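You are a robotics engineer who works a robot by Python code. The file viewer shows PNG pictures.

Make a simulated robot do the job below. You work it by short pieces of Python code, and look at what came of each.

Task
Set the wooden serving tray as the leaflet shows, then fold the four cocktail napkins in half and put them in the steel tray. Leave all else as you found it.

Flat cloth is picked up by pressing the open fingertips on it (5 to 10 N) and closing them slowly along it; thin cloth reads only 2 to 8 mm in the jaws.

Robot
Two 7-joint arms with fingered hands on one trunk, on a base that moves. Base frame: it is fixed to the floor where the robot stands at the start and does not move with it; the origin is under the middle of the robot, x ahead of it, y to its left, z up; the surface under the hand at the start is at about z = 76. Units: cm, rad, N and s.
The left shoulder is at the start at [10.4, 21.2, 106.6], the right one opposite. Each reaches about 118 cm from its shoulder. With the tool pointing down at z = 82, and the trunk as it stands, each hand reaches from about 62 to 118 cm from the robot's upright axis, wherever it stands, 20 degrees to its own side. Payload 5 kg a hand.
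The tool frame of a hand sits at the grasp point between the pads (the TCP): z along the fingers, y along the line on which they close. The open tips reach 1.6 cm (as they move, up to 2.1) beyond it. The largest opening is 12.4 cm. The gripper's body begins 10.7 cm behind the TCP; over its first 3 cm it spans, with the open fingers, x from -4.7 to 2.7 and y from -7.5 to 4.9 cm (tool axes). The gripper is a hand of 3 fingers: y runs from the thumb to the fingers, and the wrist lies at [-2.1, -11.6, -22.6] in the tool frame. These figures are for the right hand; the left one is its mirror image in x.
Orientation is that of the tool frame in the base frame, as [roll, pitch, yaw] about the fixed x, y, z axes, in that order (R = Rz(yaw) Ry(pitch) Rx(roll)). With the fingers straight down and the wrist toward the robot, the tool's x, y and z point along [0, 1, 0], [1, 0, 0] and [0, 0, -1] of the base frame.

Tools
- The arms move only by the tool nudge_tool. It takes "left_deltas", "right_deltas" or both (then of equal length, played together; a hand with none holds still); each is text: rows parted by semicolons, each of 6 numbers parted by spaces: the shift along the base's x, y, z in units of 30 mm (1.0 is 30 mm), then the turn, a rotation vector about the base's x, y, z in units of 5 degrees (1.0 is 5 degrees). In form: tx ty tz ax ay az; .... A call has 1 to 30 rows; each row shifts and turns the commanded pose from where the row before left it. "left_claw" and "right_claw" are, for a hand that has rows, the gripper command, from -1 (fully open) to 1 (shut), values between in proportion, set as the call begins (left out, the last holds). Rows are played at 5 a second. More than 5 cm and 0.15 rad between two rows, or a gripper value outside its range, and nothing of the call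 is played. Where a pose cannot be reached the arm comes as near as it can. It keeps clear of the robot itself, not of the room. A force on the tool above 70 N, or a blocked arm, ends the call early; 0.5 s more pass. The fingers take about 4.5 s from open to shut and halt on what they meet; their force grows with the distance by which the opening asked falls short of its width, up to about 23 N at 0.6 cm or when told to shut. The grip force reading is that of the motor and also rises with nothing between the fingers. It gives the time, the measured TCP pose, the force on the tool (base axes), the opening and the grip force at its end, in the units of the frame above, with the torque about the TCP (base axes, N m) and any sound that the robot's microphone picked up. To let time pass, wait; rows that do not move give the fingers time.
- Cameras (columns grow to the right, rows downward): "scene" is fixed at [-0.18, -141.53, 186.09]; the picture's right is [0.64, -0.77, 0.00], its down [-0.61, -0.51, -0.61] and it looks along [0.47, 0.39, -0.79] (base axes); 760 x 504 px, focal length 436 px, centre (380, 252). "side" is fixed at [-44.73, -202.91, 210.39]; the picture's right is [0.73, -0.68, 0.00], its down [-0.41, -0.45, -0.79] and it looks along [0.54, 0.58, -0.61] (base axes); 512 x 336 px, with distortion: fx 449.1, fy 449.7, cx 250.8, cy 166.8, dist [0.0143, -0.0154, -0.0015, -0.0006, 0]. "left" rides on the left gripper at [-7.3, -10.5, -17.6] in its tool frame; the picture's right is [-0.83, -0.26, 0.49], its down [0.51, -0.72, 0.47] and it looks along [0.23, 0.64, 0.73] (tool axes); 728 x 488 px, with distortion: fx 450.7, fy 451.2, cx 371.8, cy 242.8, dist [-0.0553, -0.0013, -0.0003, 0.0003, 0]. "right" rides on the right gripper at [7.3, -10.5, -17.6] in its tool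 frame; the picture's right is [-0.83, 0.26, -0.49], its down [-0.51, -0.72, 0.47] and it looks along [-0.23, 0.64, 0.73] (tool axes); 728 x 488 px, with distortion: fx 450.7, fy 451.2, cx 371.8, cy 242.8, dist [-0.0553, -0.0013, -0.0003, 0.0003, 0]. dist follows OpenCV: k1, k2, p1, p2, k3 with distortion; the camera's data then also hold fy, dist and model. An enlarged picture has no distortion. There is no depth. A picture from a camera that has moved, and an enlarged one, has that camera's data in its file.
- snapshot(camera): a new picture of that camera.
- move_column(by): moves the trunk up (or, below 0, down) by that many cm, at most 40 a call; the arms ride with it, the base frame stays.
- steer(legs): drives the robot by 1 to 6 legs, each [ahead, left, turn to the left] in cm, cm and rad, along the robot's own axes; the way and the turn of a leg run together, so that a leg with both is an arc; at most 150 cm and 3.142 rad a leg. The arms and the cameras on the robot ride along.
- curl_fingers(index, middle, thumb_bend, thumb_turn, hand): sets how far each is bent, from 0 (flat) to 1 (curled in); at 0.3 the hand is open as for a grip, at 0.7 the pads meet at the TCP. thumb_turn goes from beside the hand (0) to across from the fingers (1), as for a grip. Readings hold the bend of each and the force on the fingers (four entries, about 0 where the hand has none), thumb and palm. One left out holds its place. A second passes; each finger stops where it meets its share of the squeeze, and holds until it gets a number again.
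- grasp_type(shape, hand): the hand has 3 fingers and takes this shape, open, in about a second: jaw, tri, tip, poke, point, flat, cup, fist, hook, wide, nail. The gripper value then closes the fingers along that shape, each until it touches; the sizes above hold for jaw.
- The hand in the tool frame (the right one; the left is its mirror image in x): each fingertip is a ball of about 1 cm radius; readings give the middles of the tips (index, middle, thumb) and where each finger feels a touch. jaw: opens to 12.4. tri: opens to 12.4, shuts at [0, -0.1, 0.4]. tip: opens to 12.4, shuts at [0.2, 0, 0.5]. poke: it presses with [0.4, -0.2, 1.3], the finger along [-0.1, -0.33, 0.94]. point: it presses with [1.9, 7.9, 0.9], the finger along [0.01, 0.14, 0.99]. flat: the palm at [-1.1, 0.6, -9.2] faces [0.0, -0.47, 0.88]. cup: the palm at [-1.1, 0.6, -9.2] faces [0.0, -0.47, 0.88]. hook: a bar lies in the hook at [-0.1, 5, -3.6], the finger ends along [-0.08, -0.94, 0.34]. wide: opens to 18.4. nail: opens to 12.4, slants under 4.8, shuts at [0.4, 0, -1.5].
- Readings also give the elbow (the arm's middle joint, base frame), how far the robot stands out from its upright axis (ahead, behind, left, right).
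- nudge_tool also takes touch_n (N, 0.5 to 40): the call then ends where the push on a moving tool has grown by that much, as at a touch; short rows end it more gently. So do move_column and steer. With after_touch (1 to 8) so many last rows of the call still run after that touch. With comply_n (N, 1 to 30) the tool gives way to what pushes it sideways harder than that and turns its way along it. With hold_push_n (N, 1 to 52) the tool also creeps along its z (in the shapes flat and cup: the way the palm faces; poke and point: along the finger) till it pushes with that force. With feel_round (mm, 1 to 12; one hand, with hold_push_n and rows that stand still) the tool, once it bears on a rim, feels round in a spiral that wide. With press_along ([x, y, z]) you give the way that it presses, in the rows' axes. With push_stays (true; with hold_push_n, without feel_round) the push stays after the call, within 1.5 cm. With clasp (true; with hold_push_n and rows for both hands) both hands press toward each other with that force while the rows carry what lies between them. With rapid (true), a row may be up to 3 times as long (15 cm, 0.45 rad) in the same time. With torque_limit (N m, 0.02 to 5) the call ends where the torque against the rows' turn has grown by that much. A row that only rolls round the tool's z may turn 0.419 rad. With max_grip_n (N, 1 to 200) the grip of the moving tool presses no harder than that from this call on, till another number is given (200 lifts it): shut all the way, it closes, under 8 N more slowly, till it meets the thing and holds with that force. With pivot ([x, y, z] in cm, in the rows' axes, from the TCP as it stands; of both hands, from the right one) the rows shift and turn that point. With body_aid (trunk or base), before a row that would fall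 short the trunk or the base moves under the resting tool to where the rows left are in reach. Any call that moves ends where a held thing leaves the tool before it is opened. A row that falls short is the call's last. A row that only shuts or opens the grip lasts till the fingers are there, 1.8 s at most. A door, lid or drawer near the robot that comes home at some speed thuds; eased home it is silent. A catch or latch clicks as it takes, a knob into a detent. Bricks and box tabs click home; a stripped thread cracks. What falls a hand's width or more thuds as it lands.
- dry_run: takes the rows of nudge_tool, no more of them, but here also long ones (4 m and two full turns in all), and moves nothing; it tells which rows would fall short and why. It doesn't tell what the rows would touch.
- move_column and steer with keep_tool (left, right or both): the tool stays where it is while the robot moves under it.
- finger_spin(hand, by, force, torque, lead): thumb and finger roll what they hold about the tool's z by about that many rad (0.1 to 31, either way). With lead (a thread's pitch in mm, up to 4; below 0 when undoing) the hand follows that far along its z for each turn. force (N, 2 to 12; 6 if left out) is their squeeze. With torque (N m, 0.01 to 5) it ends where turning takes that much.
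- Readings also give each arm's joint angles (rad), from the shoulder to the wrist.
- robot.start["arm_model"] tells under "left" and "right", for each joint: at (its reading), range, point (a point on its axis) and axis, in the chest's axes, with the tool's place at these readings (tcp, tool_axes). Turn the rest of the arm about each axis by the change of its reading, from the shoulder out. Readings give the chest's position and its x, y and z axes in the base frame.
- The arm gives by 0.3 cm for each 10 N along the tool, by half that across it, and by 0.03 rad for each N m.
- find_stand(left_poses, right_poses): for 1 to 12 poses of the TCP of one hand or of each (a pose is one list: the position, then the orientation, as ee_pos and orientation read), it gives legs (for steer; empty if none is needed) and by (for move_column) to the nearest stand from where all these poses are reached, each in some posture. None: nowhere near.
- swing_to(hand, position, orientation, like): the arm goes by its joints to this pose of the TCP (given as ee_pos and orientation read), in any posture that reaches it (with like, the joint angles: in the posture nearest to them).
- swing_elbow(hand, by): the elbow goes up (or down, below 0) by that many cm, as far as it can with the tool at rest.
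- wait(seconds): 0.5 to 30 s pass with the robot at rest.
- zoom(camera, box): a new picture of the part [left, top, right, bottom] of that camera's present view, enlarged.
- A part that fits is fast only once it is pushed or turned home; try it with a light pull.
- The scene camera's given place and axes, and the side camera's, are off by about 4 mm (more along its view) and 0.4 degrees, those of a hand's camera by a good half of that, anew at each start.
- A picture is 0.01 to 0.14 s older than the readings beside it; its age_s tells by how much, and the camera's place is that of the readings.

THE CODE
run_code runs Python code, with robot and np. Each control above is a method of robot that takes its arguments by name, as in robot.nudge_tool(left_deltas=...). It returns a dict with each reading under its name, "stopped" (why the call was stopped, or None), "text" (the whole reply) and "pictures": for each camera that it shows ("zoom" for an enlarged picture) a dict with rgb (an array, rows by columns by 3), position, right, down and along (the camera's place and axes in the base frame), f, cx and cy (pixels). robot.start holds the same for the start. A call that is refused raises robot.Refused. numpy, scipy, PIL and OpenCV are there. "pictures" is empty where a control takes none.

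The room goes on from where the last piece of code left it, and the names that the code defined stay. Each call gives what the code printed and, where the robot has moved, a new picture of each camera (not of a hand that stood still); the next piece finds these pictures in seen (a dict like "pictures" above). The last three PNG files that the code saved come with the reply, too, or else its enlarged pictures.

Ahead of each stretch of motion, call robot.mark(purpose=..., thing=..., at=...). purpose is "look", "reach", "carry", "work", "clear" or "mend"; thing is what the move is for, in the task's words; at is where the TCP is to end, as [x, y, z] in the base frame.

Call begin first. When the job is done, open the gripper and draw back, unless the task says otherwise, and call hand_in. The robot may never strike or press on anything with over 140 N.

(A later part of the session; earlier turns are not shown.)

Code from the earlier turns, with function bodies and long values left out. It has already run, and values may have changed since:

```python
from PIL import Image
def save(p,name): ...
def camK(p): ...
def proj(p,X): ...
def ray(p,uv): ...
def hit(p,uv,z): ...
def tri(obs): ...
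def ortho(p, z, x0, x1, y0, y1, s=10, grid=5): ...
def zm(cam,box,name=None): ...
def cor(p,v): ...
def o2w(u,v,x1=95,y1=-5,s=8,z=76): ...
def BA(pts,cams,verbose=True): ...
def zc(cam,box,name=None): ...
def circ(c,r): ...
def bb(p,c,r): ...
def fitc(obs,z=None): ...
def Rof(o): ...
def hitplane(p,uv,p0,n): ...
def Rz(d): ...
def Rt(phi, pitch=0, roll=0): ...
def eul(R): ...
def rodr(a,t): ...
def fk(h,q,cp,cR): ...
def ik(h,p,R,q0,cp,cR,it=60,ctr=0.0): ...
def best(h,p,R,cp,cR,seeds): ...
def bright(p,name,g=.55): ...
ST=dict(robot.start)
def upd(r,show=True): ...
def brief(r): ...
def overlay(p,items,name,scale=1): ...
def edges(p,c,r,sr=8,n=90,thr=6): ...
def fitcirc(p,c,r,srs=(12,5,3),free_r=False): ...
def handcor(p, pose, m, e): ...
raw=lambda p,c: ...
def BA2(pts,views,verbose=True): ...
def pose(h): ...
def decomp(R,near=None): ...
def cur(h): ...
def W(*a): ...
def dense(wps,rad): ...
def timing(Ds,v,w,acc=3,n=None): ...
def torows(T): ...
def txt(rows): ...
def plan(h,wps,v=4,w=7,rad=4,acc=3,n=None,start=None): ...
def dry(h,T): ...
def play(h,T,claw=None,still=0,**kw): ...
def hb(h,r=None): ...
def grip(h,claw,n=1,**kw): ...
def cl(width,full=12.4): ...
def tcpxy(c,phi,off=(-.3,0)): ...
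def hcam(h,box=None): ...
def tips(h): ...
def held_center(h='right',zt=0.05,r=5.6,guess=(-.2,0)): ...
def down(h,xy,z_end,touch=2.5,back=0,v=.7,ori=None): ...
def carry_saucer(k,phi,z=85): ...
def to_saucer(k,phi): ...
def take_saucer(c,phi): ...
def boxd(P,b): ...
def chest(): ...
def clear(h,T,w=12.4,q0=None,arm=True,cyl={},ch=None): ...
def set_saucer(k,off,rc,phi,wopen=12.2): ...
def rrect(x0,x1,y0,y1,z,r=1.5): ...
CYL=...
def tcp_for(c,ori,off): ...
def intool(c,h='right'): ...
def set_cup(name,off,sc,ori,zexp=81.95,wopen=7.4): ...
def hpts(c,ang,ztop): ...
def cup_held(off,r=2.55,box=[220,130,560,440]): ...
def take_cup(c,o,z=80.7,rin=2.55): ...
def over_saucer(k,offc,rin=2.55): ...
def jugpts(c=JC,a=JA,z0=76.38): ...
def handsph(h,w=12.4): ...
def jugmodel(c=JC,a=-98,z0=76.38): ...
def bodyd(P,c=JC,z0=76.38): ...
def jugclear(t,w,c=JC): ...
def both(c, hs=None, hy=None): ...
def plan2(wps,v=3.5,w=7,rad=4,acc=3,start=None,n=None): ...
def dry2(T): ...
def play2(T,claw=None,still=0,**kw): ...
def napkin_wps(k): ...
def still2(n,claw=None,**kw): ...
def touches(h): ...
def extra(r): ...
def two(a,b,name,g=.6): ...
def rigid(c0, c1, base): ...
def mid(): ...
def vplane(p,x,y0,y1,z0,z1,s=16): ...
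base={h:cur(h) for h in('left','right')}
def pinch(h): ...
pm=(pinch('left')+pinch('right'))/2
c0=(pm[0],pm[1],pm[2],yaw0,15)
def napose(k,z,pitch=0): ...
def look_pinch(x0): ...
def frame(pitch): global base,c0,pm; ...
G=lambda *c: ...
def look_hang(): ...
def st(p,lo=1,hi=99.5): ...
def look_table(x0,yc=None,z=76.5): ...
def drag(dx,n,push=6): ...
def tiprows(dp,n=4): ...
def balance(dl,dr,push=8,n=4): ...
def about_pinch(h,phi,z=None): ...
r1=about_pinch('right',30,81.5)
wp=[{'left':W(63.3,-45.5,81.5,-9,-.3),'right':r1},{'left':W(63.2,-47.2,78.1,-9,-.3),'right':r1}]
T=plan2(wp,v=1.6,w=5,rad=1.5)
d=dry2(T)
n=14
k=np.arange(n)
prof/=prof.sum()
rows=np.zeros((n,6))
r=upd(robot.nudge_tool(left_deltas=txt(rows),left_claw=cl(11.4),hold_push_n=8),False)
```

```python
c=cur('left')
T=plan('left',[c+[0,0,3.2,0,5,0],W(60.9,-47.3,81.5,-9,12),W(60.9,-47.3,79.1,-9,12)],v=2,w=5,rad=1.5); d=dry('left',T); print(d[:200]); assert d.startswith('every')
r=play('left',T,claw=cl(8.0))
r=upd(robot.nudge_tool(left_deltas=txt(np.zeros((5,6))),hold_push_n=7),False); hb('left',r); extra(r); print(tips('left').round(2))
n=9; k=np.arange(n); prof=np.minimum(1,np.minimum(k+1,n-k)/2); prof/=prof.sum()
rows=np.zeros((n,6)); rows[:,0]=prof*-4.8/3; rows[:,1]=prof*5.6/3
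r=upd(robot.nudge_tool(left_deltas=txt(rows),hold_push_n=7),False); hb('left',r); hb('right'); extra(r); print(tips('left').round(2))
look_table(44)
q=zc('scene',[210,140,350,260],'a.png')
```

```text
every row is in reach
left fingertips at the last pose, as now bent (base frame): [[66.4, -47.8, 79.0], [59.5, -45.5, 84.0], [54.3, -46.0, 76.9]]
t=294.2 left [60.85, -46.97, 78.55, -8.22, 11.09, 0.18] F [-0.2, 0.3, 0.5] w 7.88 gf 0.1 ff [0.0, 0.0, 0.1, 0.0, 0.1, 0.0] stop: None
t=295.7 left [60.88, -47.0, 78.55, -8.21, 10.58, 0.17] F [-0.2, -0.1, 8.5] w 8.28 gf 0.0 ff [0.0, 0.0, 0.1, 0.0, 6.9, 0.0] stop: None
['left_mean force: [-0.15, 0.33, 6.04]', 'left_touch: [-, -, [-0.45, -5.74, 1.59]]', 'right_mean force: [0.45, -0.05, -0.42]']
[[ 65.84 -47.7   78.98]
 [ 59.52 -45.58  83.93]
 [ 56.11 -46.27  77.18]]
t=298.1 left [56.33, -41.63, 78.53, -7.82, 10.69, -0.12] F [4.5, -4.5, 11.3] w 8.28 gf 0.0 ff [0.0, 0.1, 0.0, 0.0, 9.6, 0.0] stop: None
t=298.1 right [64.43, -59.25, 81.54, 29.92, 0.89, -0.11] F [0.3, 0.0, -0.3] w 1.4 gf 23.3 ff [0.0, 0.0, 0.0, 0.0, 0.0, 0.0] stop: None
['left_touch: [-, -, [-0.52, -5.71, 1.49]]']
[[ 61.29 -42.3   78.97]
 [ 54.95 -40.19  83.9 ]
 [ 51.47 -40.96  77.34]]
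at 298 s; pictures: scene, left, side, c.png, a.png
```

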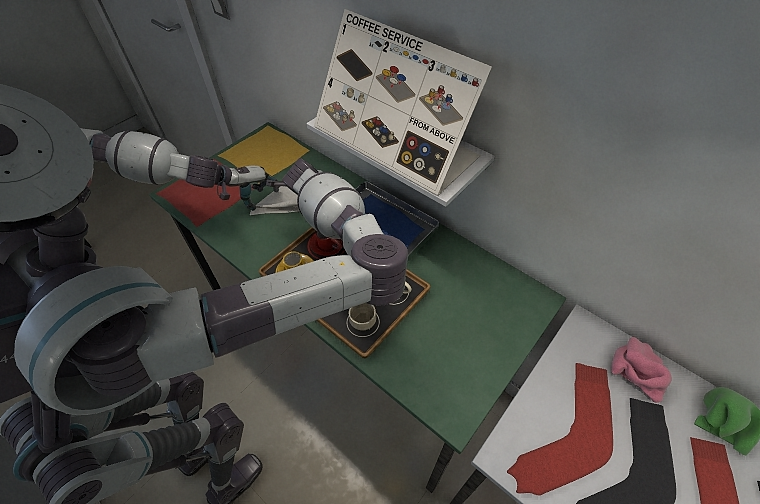

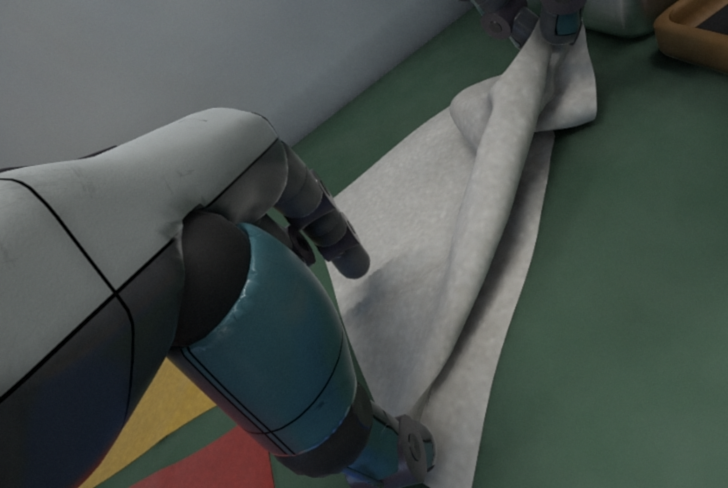

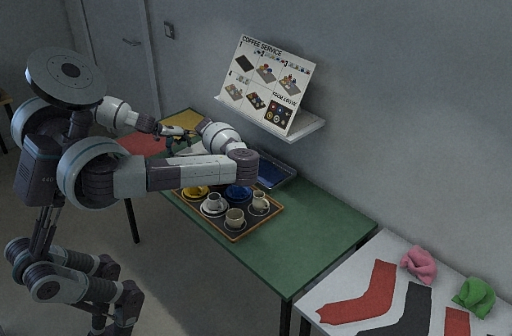

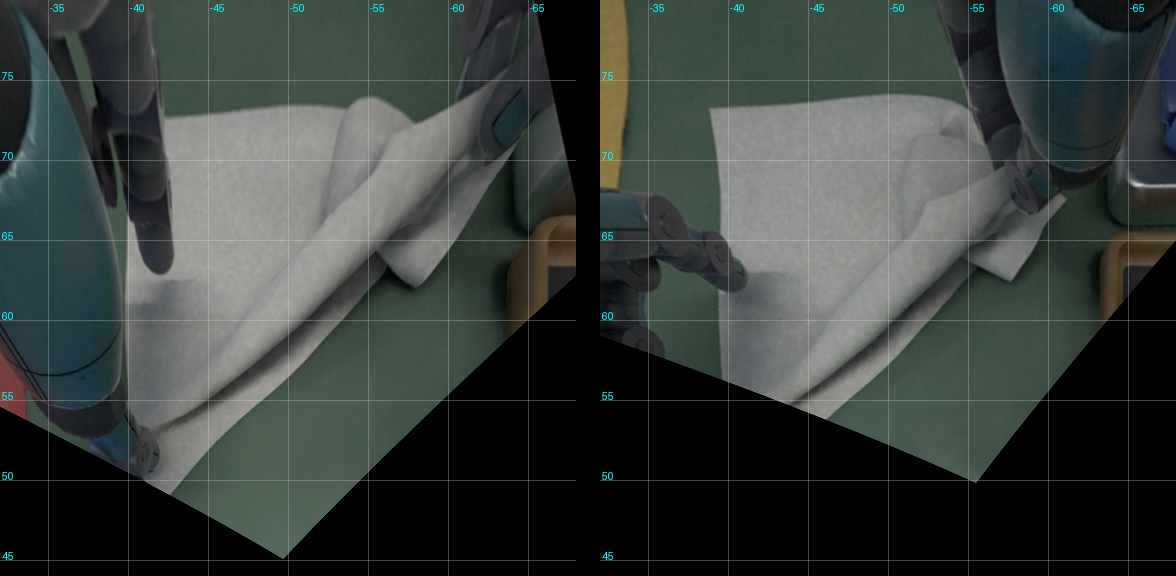

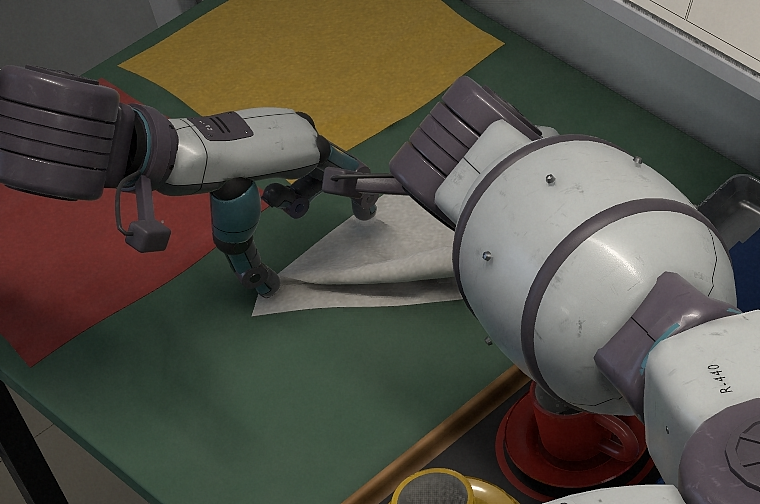

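```python
print(cur('left'),cur('right'))
```

```text
[ 56.33       -41.63        78.53        -7.81621859  10.69094991
  -0.11661577] [ 64.43       -59.25        81.54        29.92185345   0.89339146
  -0.11460549]
at 298 s; pictures: none, as the robot has not moved
```

```python
ps=zc('scene',[200,110,400,250],'s.png')
ortho(ps,76.5,40,88,-70,-5,s=14).save('o.png')
look_table(44,-50)
print(tips('left'),tips('right'))
```

```text
[[ 61.29068286 -42.30189309  78.96621699]
 [ 54.94988329 -40.18757438  83.90066906]
 [ 51.47120847 -40.96356127  77.3395361 ]] [[ 66.52260726 -57.94269406  81.18822449]
 [ 64.79552719 -60.40779003  88.6391839 ]
 [ 65.05472115 -58.83271657  81.57159152]]
at 298 s; pictures: s.png, o.png, c.png
```

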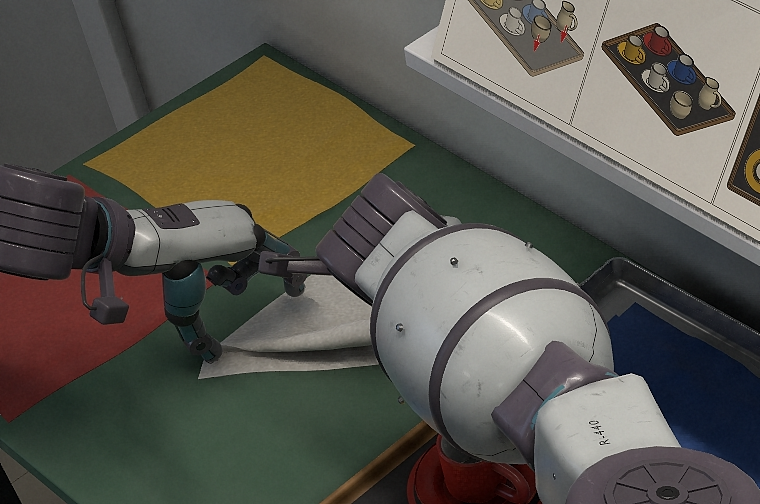

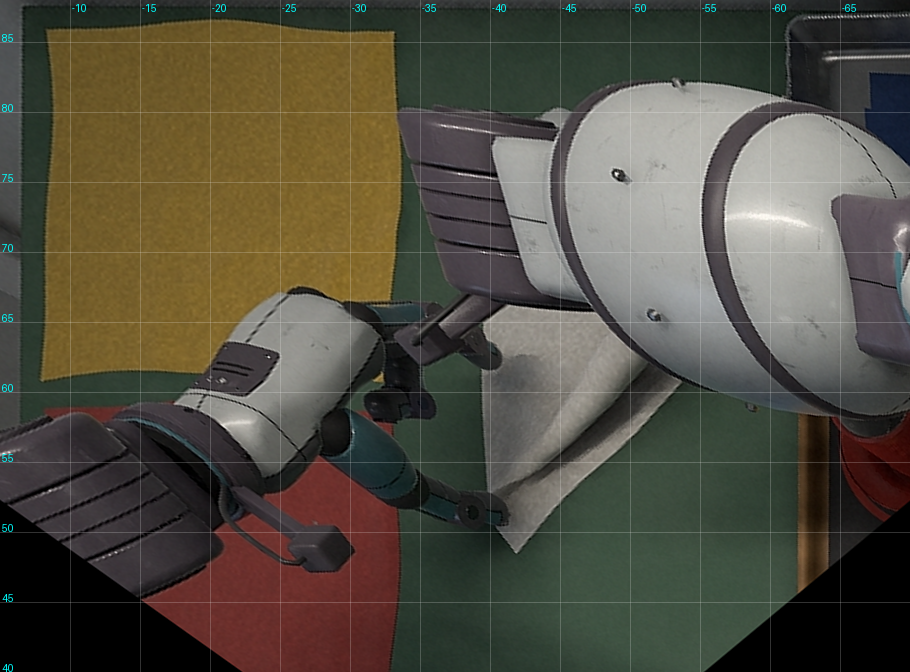

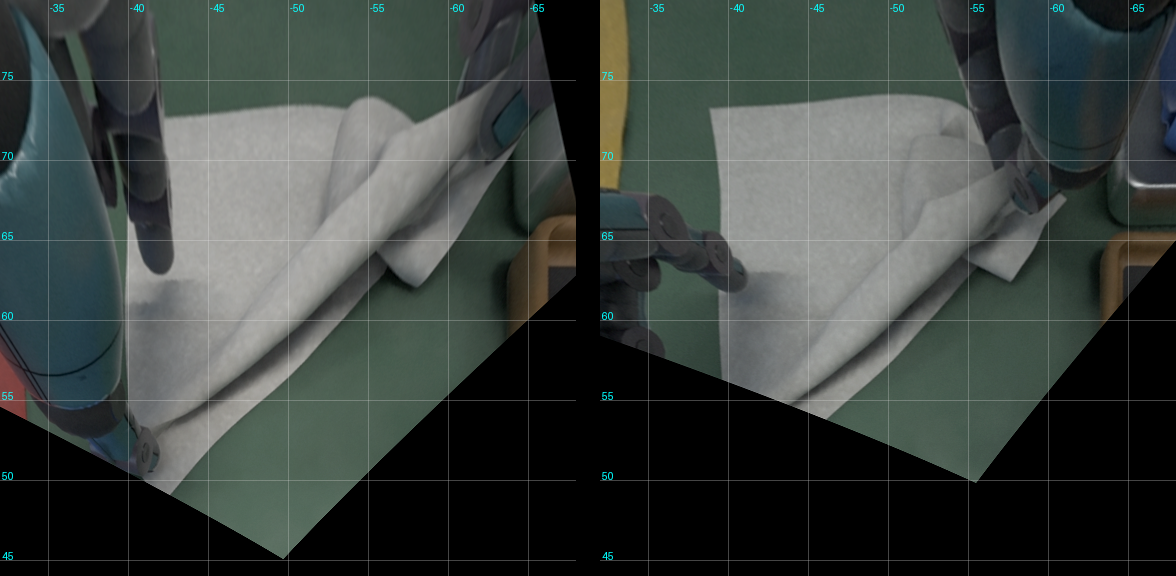

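```python
L0=cur('left'); R0=cur('right')
R1=about_pinch('right',16); R1[:3]+=np.array([61.8,-59.0,81.2])-pinch('right')
Rm=(R0+R1)/2
wps=[{'left':W(56.5,-41.7,81,-7.8,9),'right':R0*.8+R1*.2},{'left':W(60.5,-42.9,81,-4,0),'right':R1},{'left':W(60.5,-42.9,78.3,-4,-.3),'right':R1}]
T=plan2(wps,v=2.2,w=6,rad=1.5)
print(len(T['left']),R1); print(dry2(T))
```

```text
8 [ 60.27378024 -59.51007233  81.360092    16.           0.89339146
  -0.11460549]
every row is in reach
left fingertips at the last pose, as now bent (base frame): [[65.3, -43.0, 77.1], [59.9, -41.3, 83.2], [55.3, -42.3, 77.3]]
right fingertips at the last pose, as now bent (base frame): [[62.7, -58.6, 81.0], [60.4, -60.8, 88.4], [61.0, -59.1, 81.4]]
at 298 s; pictures: scene, side
```

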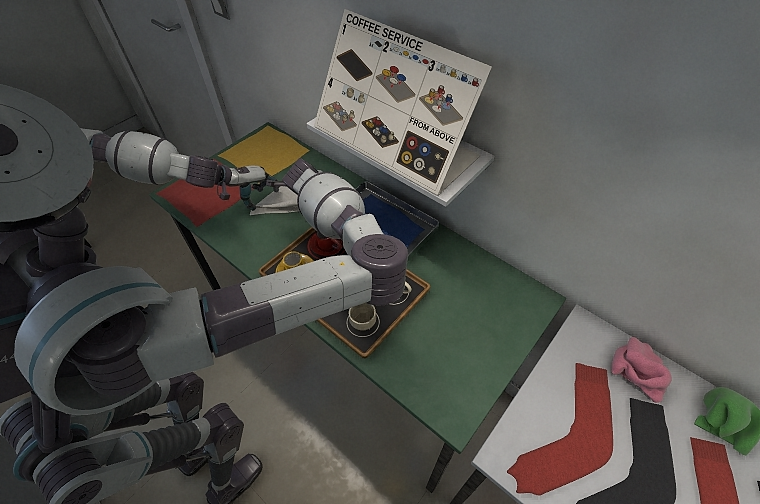

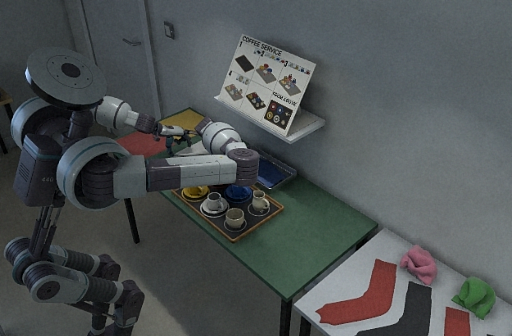

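```python
wps=[{'left':W(56.5,-41.7,81.5,-7.8,9),'right':R0*.8+R1*.2},{'left':W(60.6,-43,81.5,-4,0),'right':R1},{'left':W(60.6,-43,79.3,-4,0),'right':R1}]
T=plan2(wps,v=2.0,w=5,rad=1.5)
robot.mark(purpose='mend',thing='white napkin',at=[60.6,-43,78.5])
r=play2(T)
print(tips('left'))
look_table(44,-50)
```

```text
t=299.9 left [60.49, -42.78, 78.62, -4.46, 0.49, 0.11] F [-0.2, 0.3, -0.1] w 8.04 gf 0.0 ff [0.0, 0.1, 0.0, 0.1, 0.1, 0.0] stop: None
t=299.9 right [60.3, -59.44, 81.4, 16.28, 0.84, 0.29] F [0.7, -0.5, -0.1] w 1.4 gf 22.8 ff [0.0, 0.0, 0.1, 0.1, 0.0, 0.1] stop: None
[[ 65.47982443 -43.15802793  78.16300211]
 [ 59.9986652  -41.51913364  84.18760327]
 [ 55.40591289 -42.42292785  78.18611327]]
at 300 s; pictures: scene, right, left, side, c.png
```

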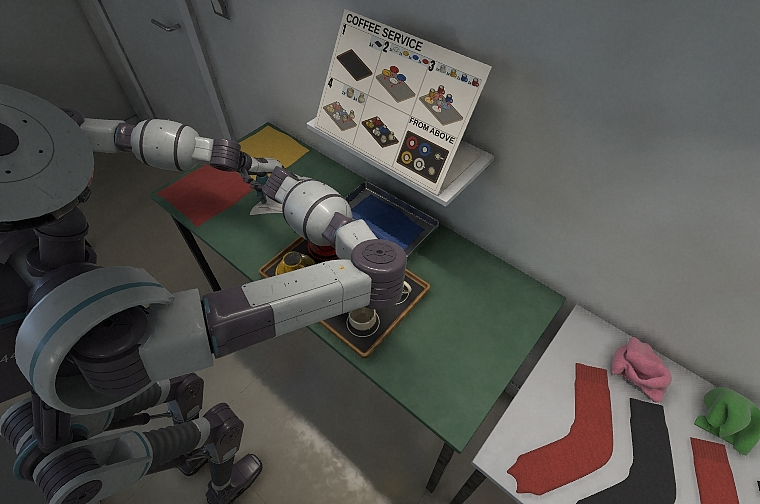

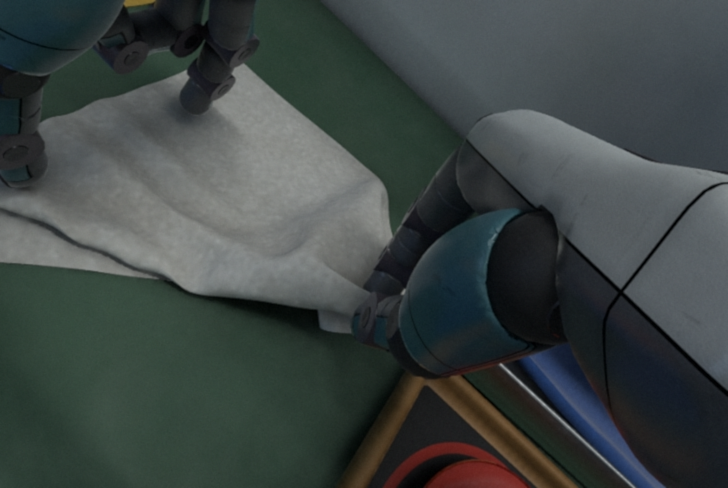

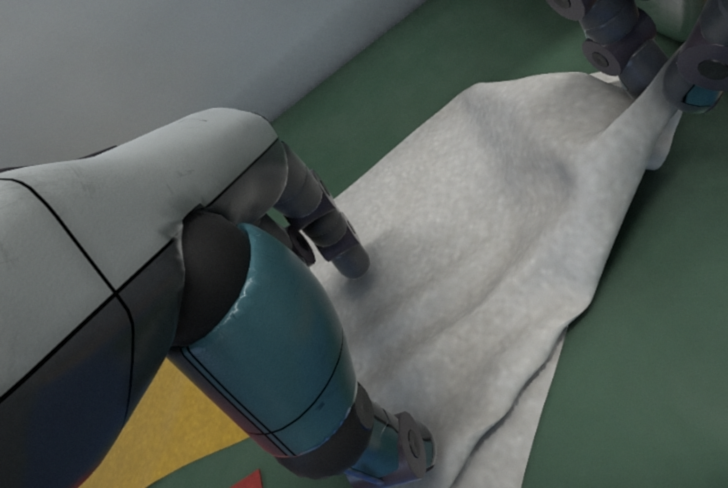

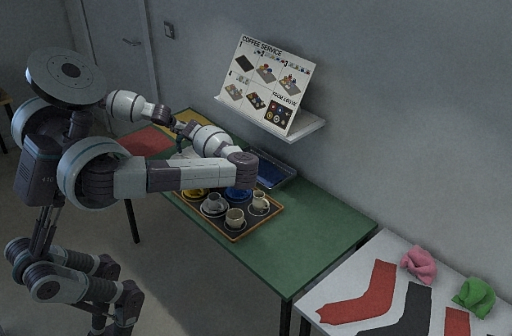

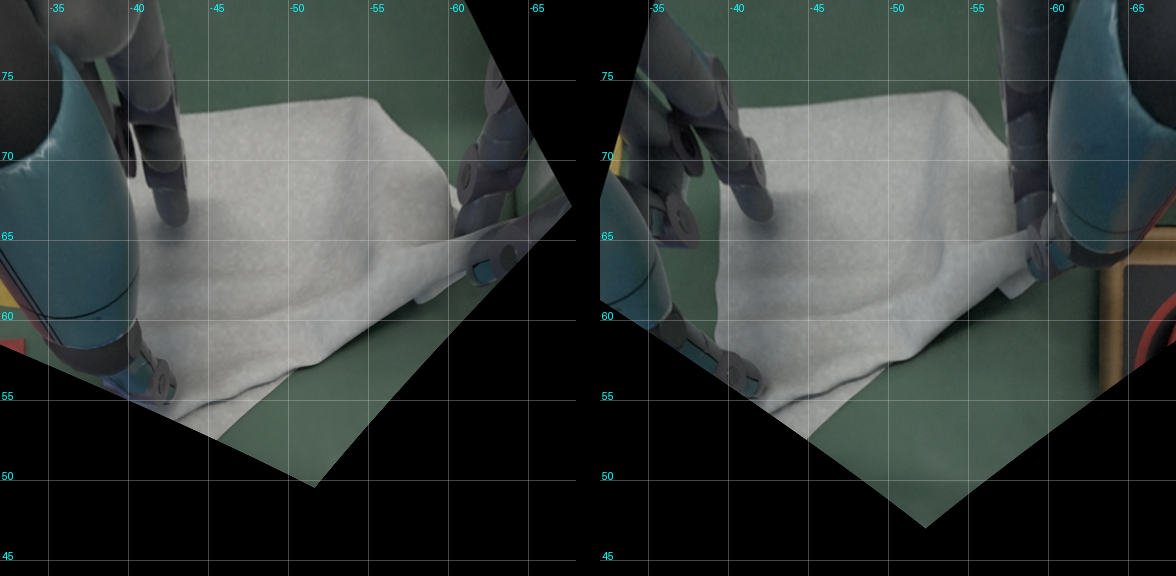

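```python
robot.mark(purpose='reach',thing='white napkin',at=[60.3,-42.8,77.6])
rows=np.zeros((8,6)); rows[0]=[-.03,0,-.08,0,.05,0]; rows[1]=[-.03,0,-.08,0,.05,0]
r=upd(robot.nudge_tool(left_deltas=txt(rows),hold_push_n=8),False); hb('left',r); extra(r); print(ST['left_wrist_torque'])
```

```text
t=301.6 left [60.31, -42.77, 77.48, -4.51, -0.09, 0.11] F [-1.0, 0.9, 7.8] w 7.92 gf 0.0 ff [2.5, 0.0, 0.1, 0.1, 1.4, 0.0] stop: None
['left_mean force: [-0.51, 0.68, 7.35]', 'left_touch: [[-0.41, 5.41, 1.65], -, [-0.45, -5.76, 1.46]]', 'right_mean force: [0.45, -0.22, -0.48]']
[-0.05, 0.07, -0.05]
at 302 s; pictures: scene, left, side
```

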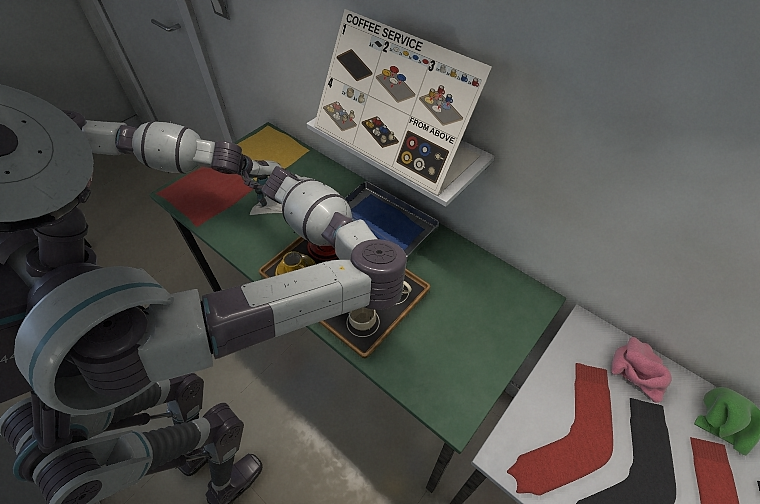

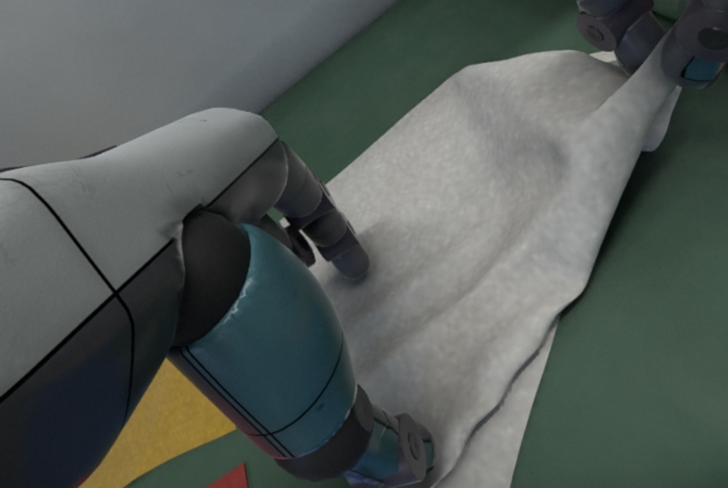

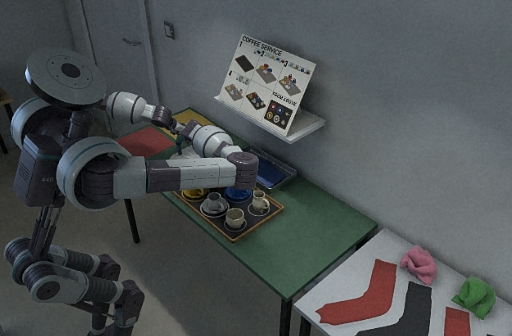

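```python
r=upd(robot.nudge_tool(left_deltas=txt(np.zeros((10,6))),left_claw=1.0,hold_push_n=8),False); hb('left',r); extra(r); print(ST['left_wrist_torque'])
look_pinch(44)
```

```text
t=307.3 left [60.33, -42.66, 77.38, -4.4, -0.03, 0.11] F [-0.1, 1.9, 8.8] w 1.12 gf 23.3 ff [0.9, 0.0, 0.0, 0.0, 2.0, 0.0] stop: None
['left_mean force: [-0.35, -0.08, 7.64]', 'left_touch: [[-1.48, 0.7, 1.48], -, [-0.73, -1.43, 1.49]]', 'right_mean force: [0.33, -0.18, -0.6]']
[-0.12, -0.01, 0.02]
[ 60.17 -43.28  77.17] [ 61.77 -58.89  81.26]
at 308 s; pictures: scene, left, side, a.png, c.png
```

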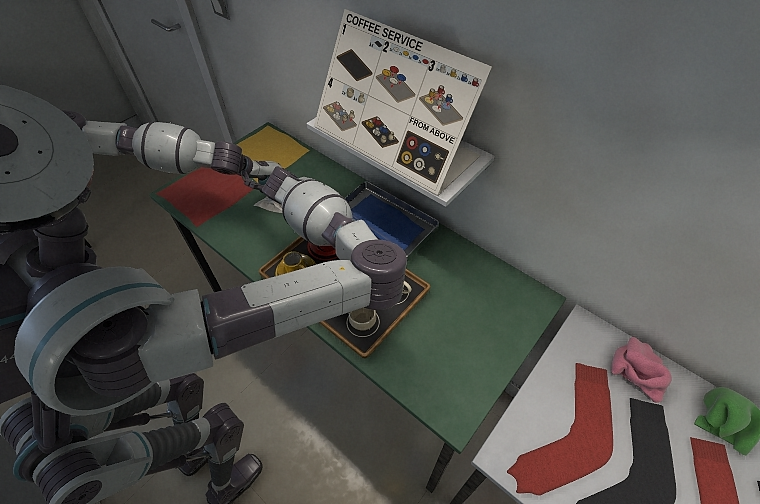

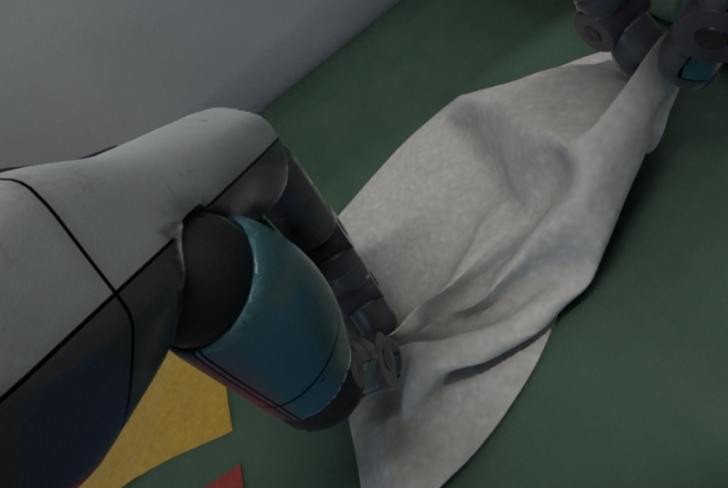

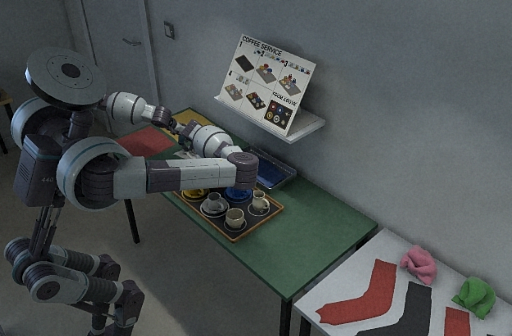

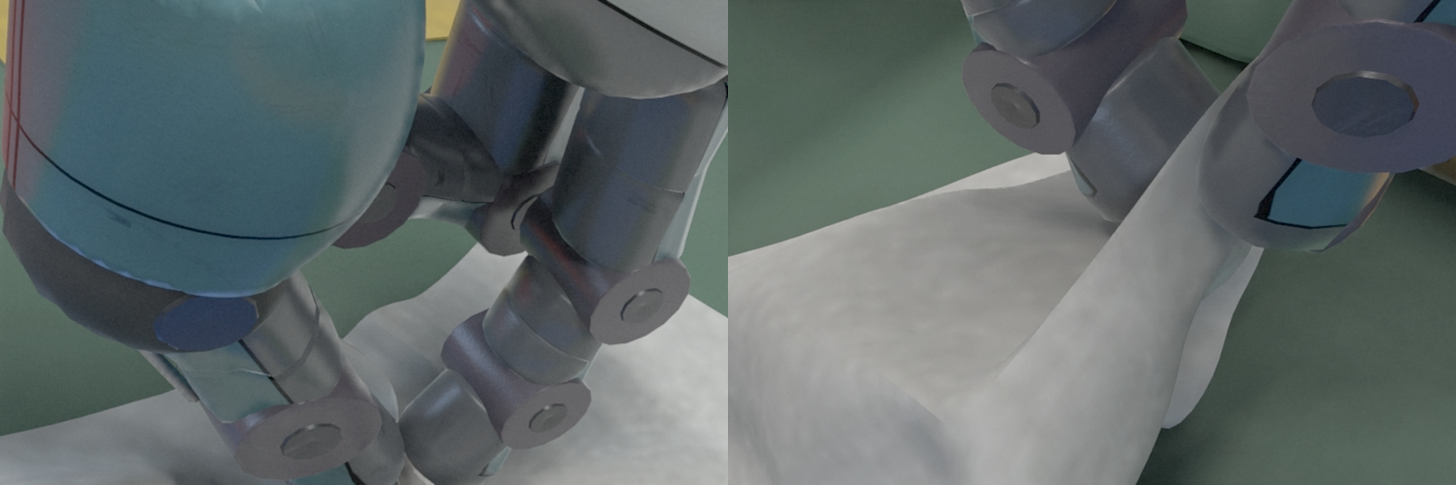

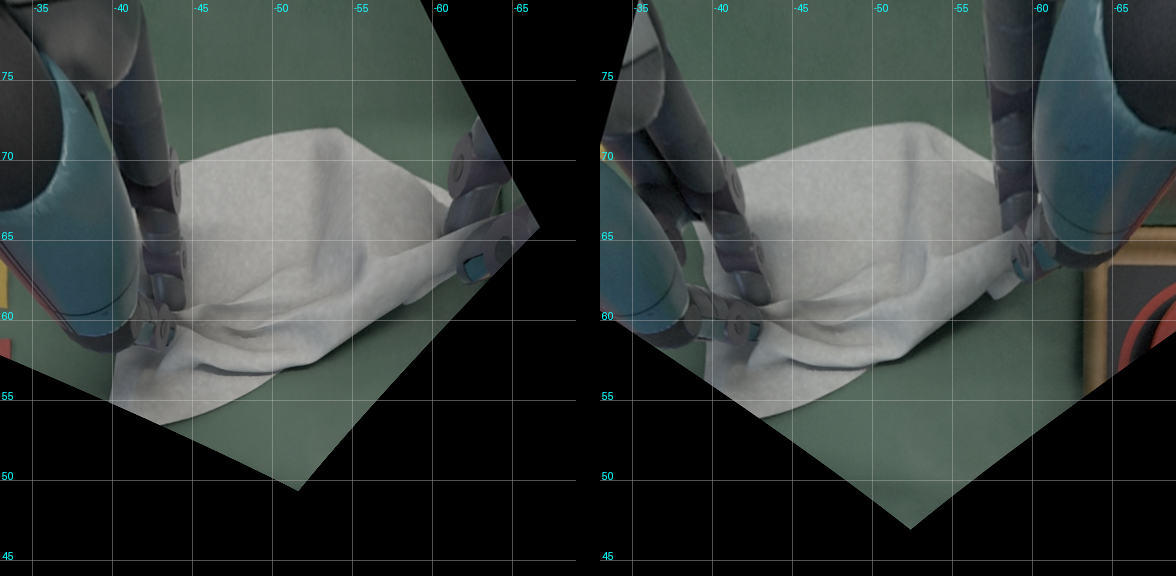

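```python
two(hcam('right',[40,100,200,220]),hcam('left',[320,290,480,410]),'a.png')
print(ST['left_fingertips'],ST['right_fingertips'])
```

```text
[[-0.94, 0.74, 0.32], [1.19, -0.32, -7.2], [-0.33, -0.97, 0.09]] [[0.09, 2.46, 0.39], [-1.2, -0.15, -7.1], [0.05, 0.75, -0.02]]
at 308 s; pictures: a.png
```

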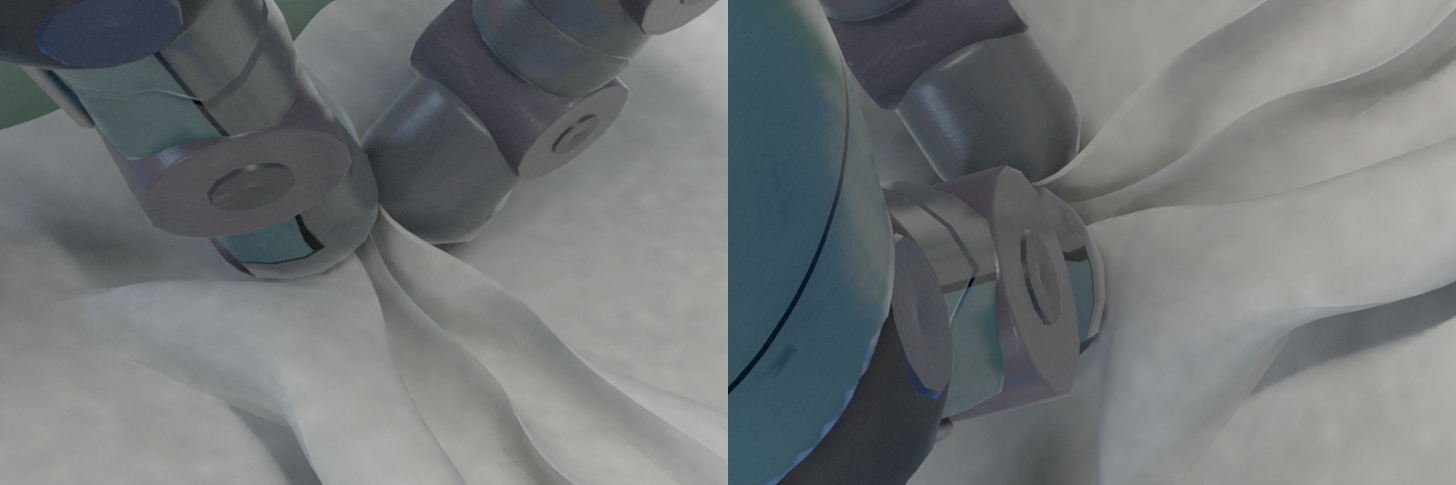

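```python
robot.mark(purpose='work',thing='white napkin',at=[61.3,-42.3,82])
L0=cur('left'); L1=L0.copy(); L1[:3]+=[.8,0.2,4.6]
La=L0.copy(); La[2]+=2
T=plan('left',[La,L1],v=1.0,w=4,rad=1)
r=play('left',T)
look_pinch(44)
```

```text
t=309.9 left [61.05, -42.5, 81.62, -4.63, 0.09, 0.0] F [0.1, 0.4, -0.1] w 0.84 gf 23.2 ff [0.0, 0.1, 0.1, 0.1, 0.1, 0.0] stop: None
[ 60.9  -42.73  81.36] [ 61.82 -58.9   81.22]
at 310 s; pictures: scene, left, side, a.png, c.png
```

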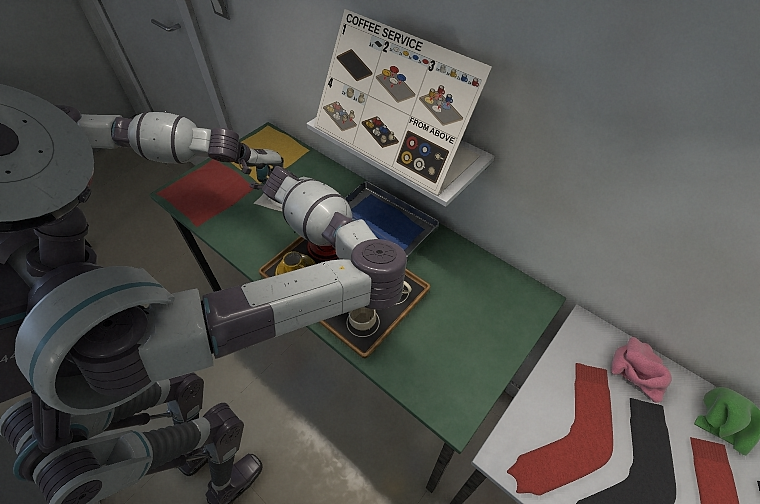

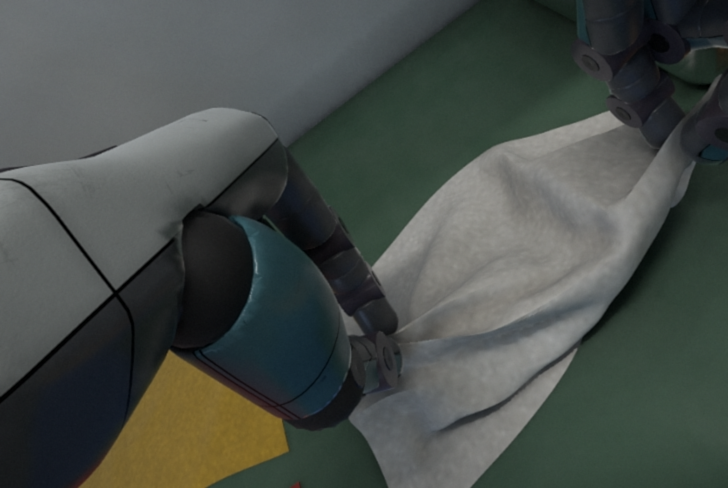

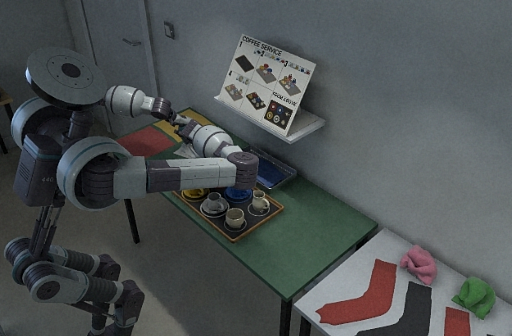

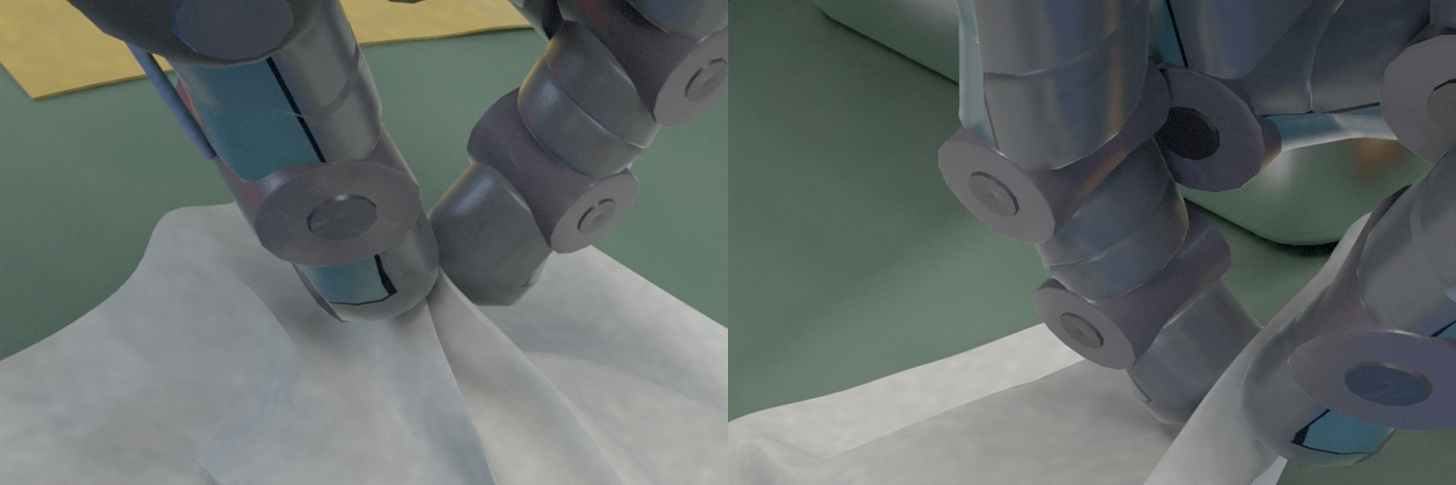

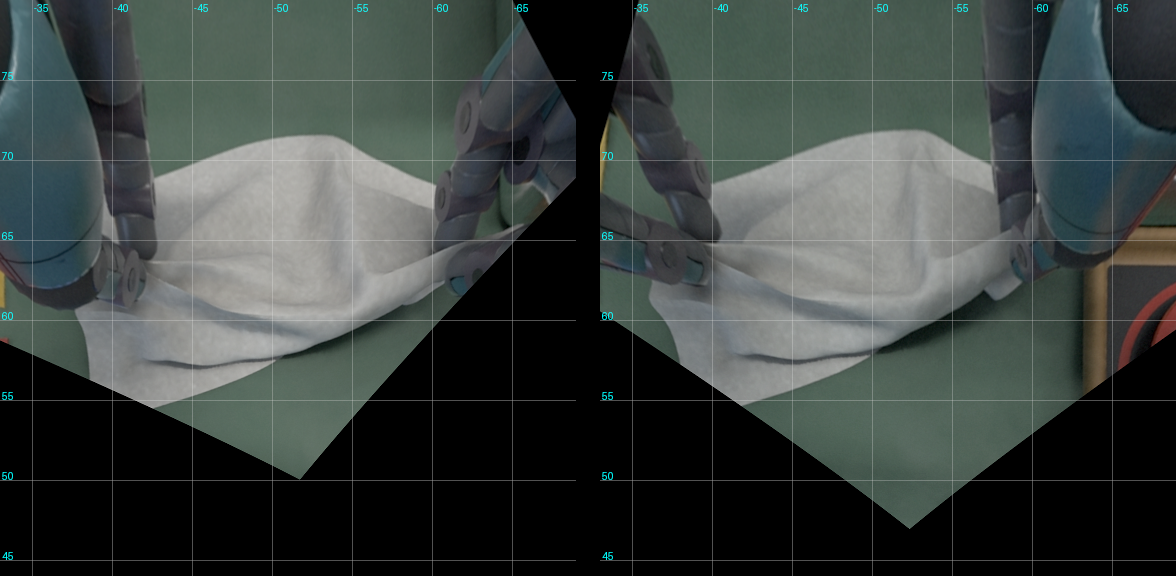

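```python
def frame2(sp=17.0,pl=-6,pr=8):
    # ideal level frame: pinches sp apart along y, hands upright
    global base,c0,pm
    pm=(pinch('left')+pinch('right'))/2; base={}
    for h,s,ph in(('left',1,pl),('right',-1,pr)):
        p,R=pose(h); loc=R.T@(pinch(h)-p)
        Rn=Rt(ph,0,0); base[h]=np.r_[pm+[0,s*sp/2,0]-Rn@loc,ph,0,0]
    c0=(pm[0],pm[1],pm[2],0,0); return c0
print(frame2(16.8,-6,10),base)
wps=[G(61.5,-50,86,0,14),G(62.5,-47,93,-1,32)]
T=plan2(wps,v=1.8,w=4,rad=3)
print(len(T['left']),dry2(T))
print(clear('right',T['right'],1.4),clear('left',T['left'],1.0))
```

```text
(np.float64(61.362165269506306), np.float64(-50.815063635276275), np.float64(81.29018533979415), 0, 0) {'left': array([ 61.51653995, -42.18996708,  81.54518534,  -6.        ,
         0.        ,   0.        ]), 'right': array([ 59.7937042 , -59.5627055 ,  81.47518534,  10.        ,
         0.        ,   0.        ])}
12 every row is in reach
left fingertips at the last pose, as now bent (base frame): [[63.5, -38.9, 93.4], [58.8, -37.1, 99.2], [61.8, -38.3, 92.5]]
right fingertips at the last pose, as now bent (base frame): [[63.2, -55.3, 93.3], [57.2, -57.0, 98.2], [61.5, -55.6, 92.7]]
{'jmargin': 0.45, 'ikerr': 0.0} {'jmargin': 0.33, 'ikerr': 0.0}
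at 310 s; pictures: scene, side
```

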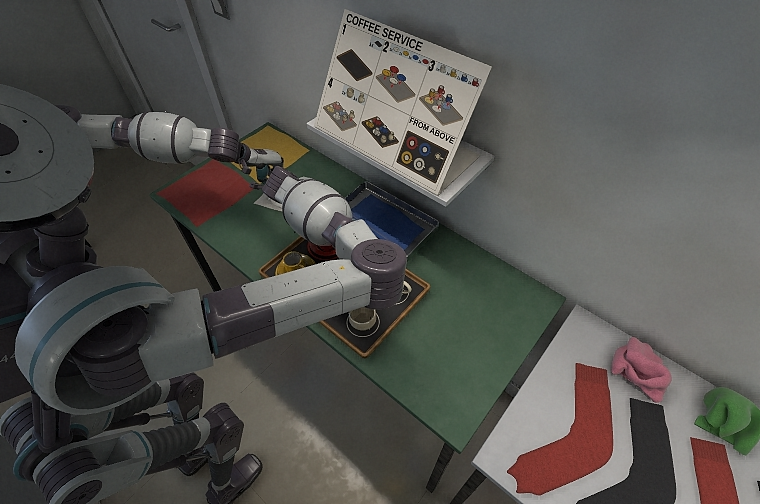

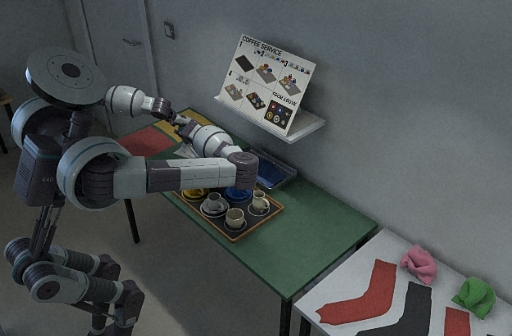

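```python
robot.mark(purpose='work',thing='white napkin',at=[62.5,-47,93])
r=play2(T)
look_hang()
ps=zc('scene',[200,110,400,250],'s.png')
```

```text
t=312.4 left [62.62, -38.38, 93.22, -7.8, 31.38, 3.56] F [-0.4, 0.1, -0.4] w 0.84 gf 23.9 ff [0.0, 0.1, 0.0, 0.0, 0.1, 0.0] stop: None
t=312.4 right [60.91, -55.73, 92.32, 10.61, 31.68, -6.2] F [1.8, 1.4, -0.4] w 1.4 gf 22.9 ff [0.1, 0.1, 0.0, 0.1, 0.0, 0.1] stop: None
at 313 s; pictures: scene, right, left, side, a.png, s.png
```

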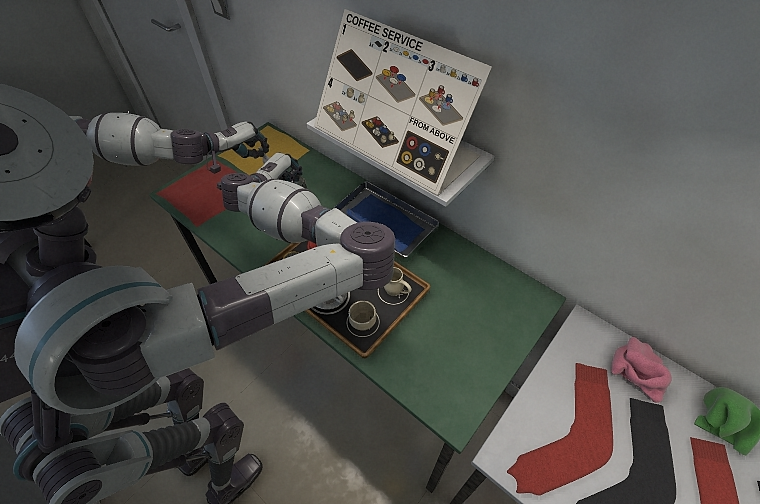

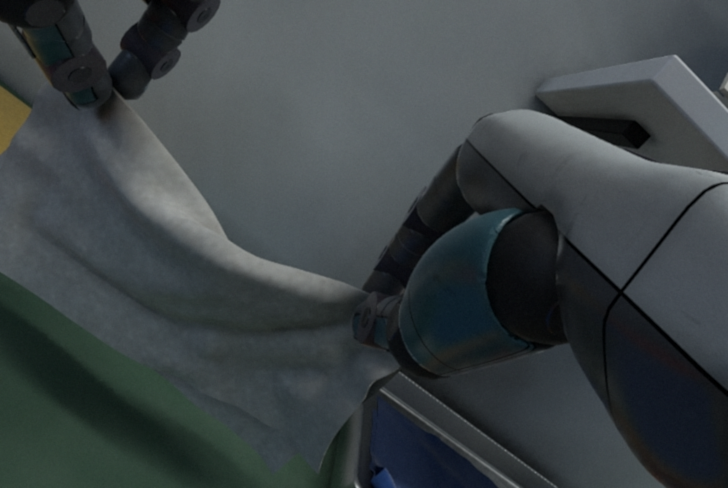

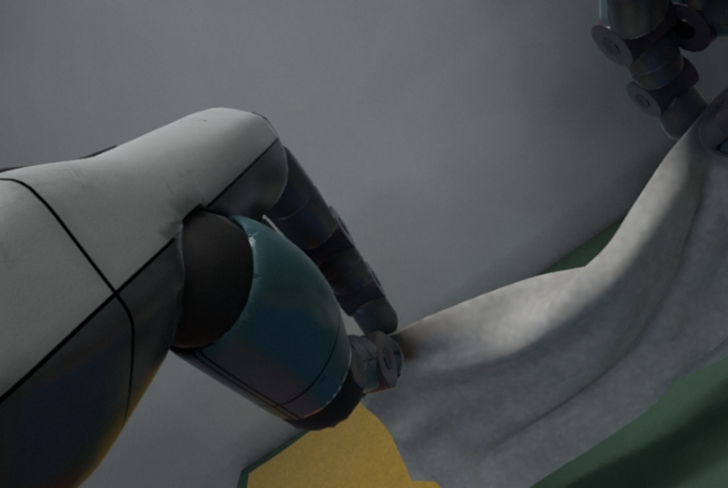

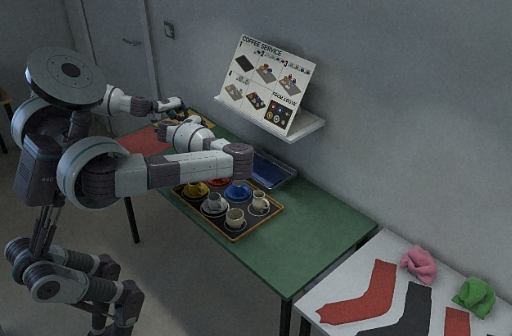

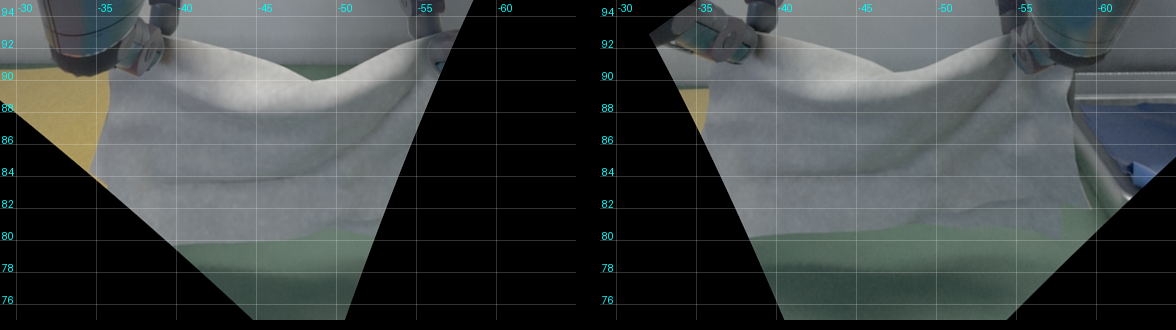

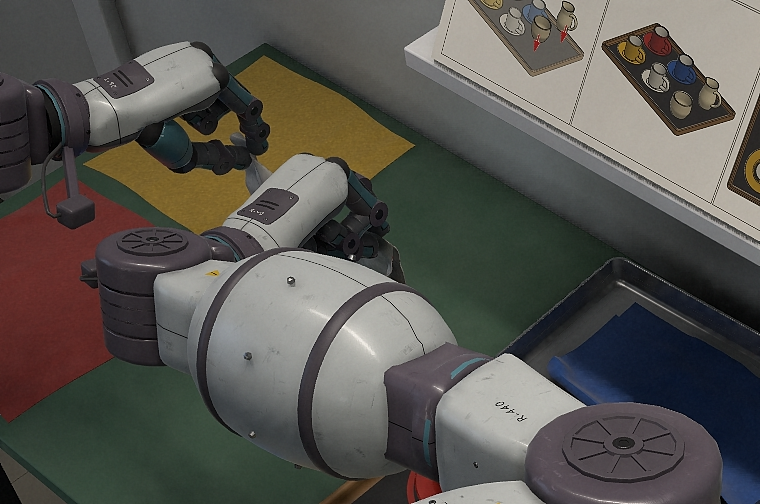

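```python
a=hcam('right',[0,220,420,488]); b=hcam('left',[380,240,728,488])
def gam(p,g=.55): 
    x=np.asarray(p['rgb']).astype(float)/255; x=x/np.percentile(x,99); return Image.fromarray((255*np.clip(x,0,1)**.9).astype(np.uint8))
I=Image.new('RGB',(1456,490)); I.paste(gam(a),(0,0)); I.paste(gam(b),(728,0)); I.save('a.png')
print(pinch('left'),pinch('right'))
```

```text
[ 62.61867161 -38.6056219   92.92231225] [ 62.34216566 -55.41124029  93.00003219]
at 317 s; pictures: a.png
```

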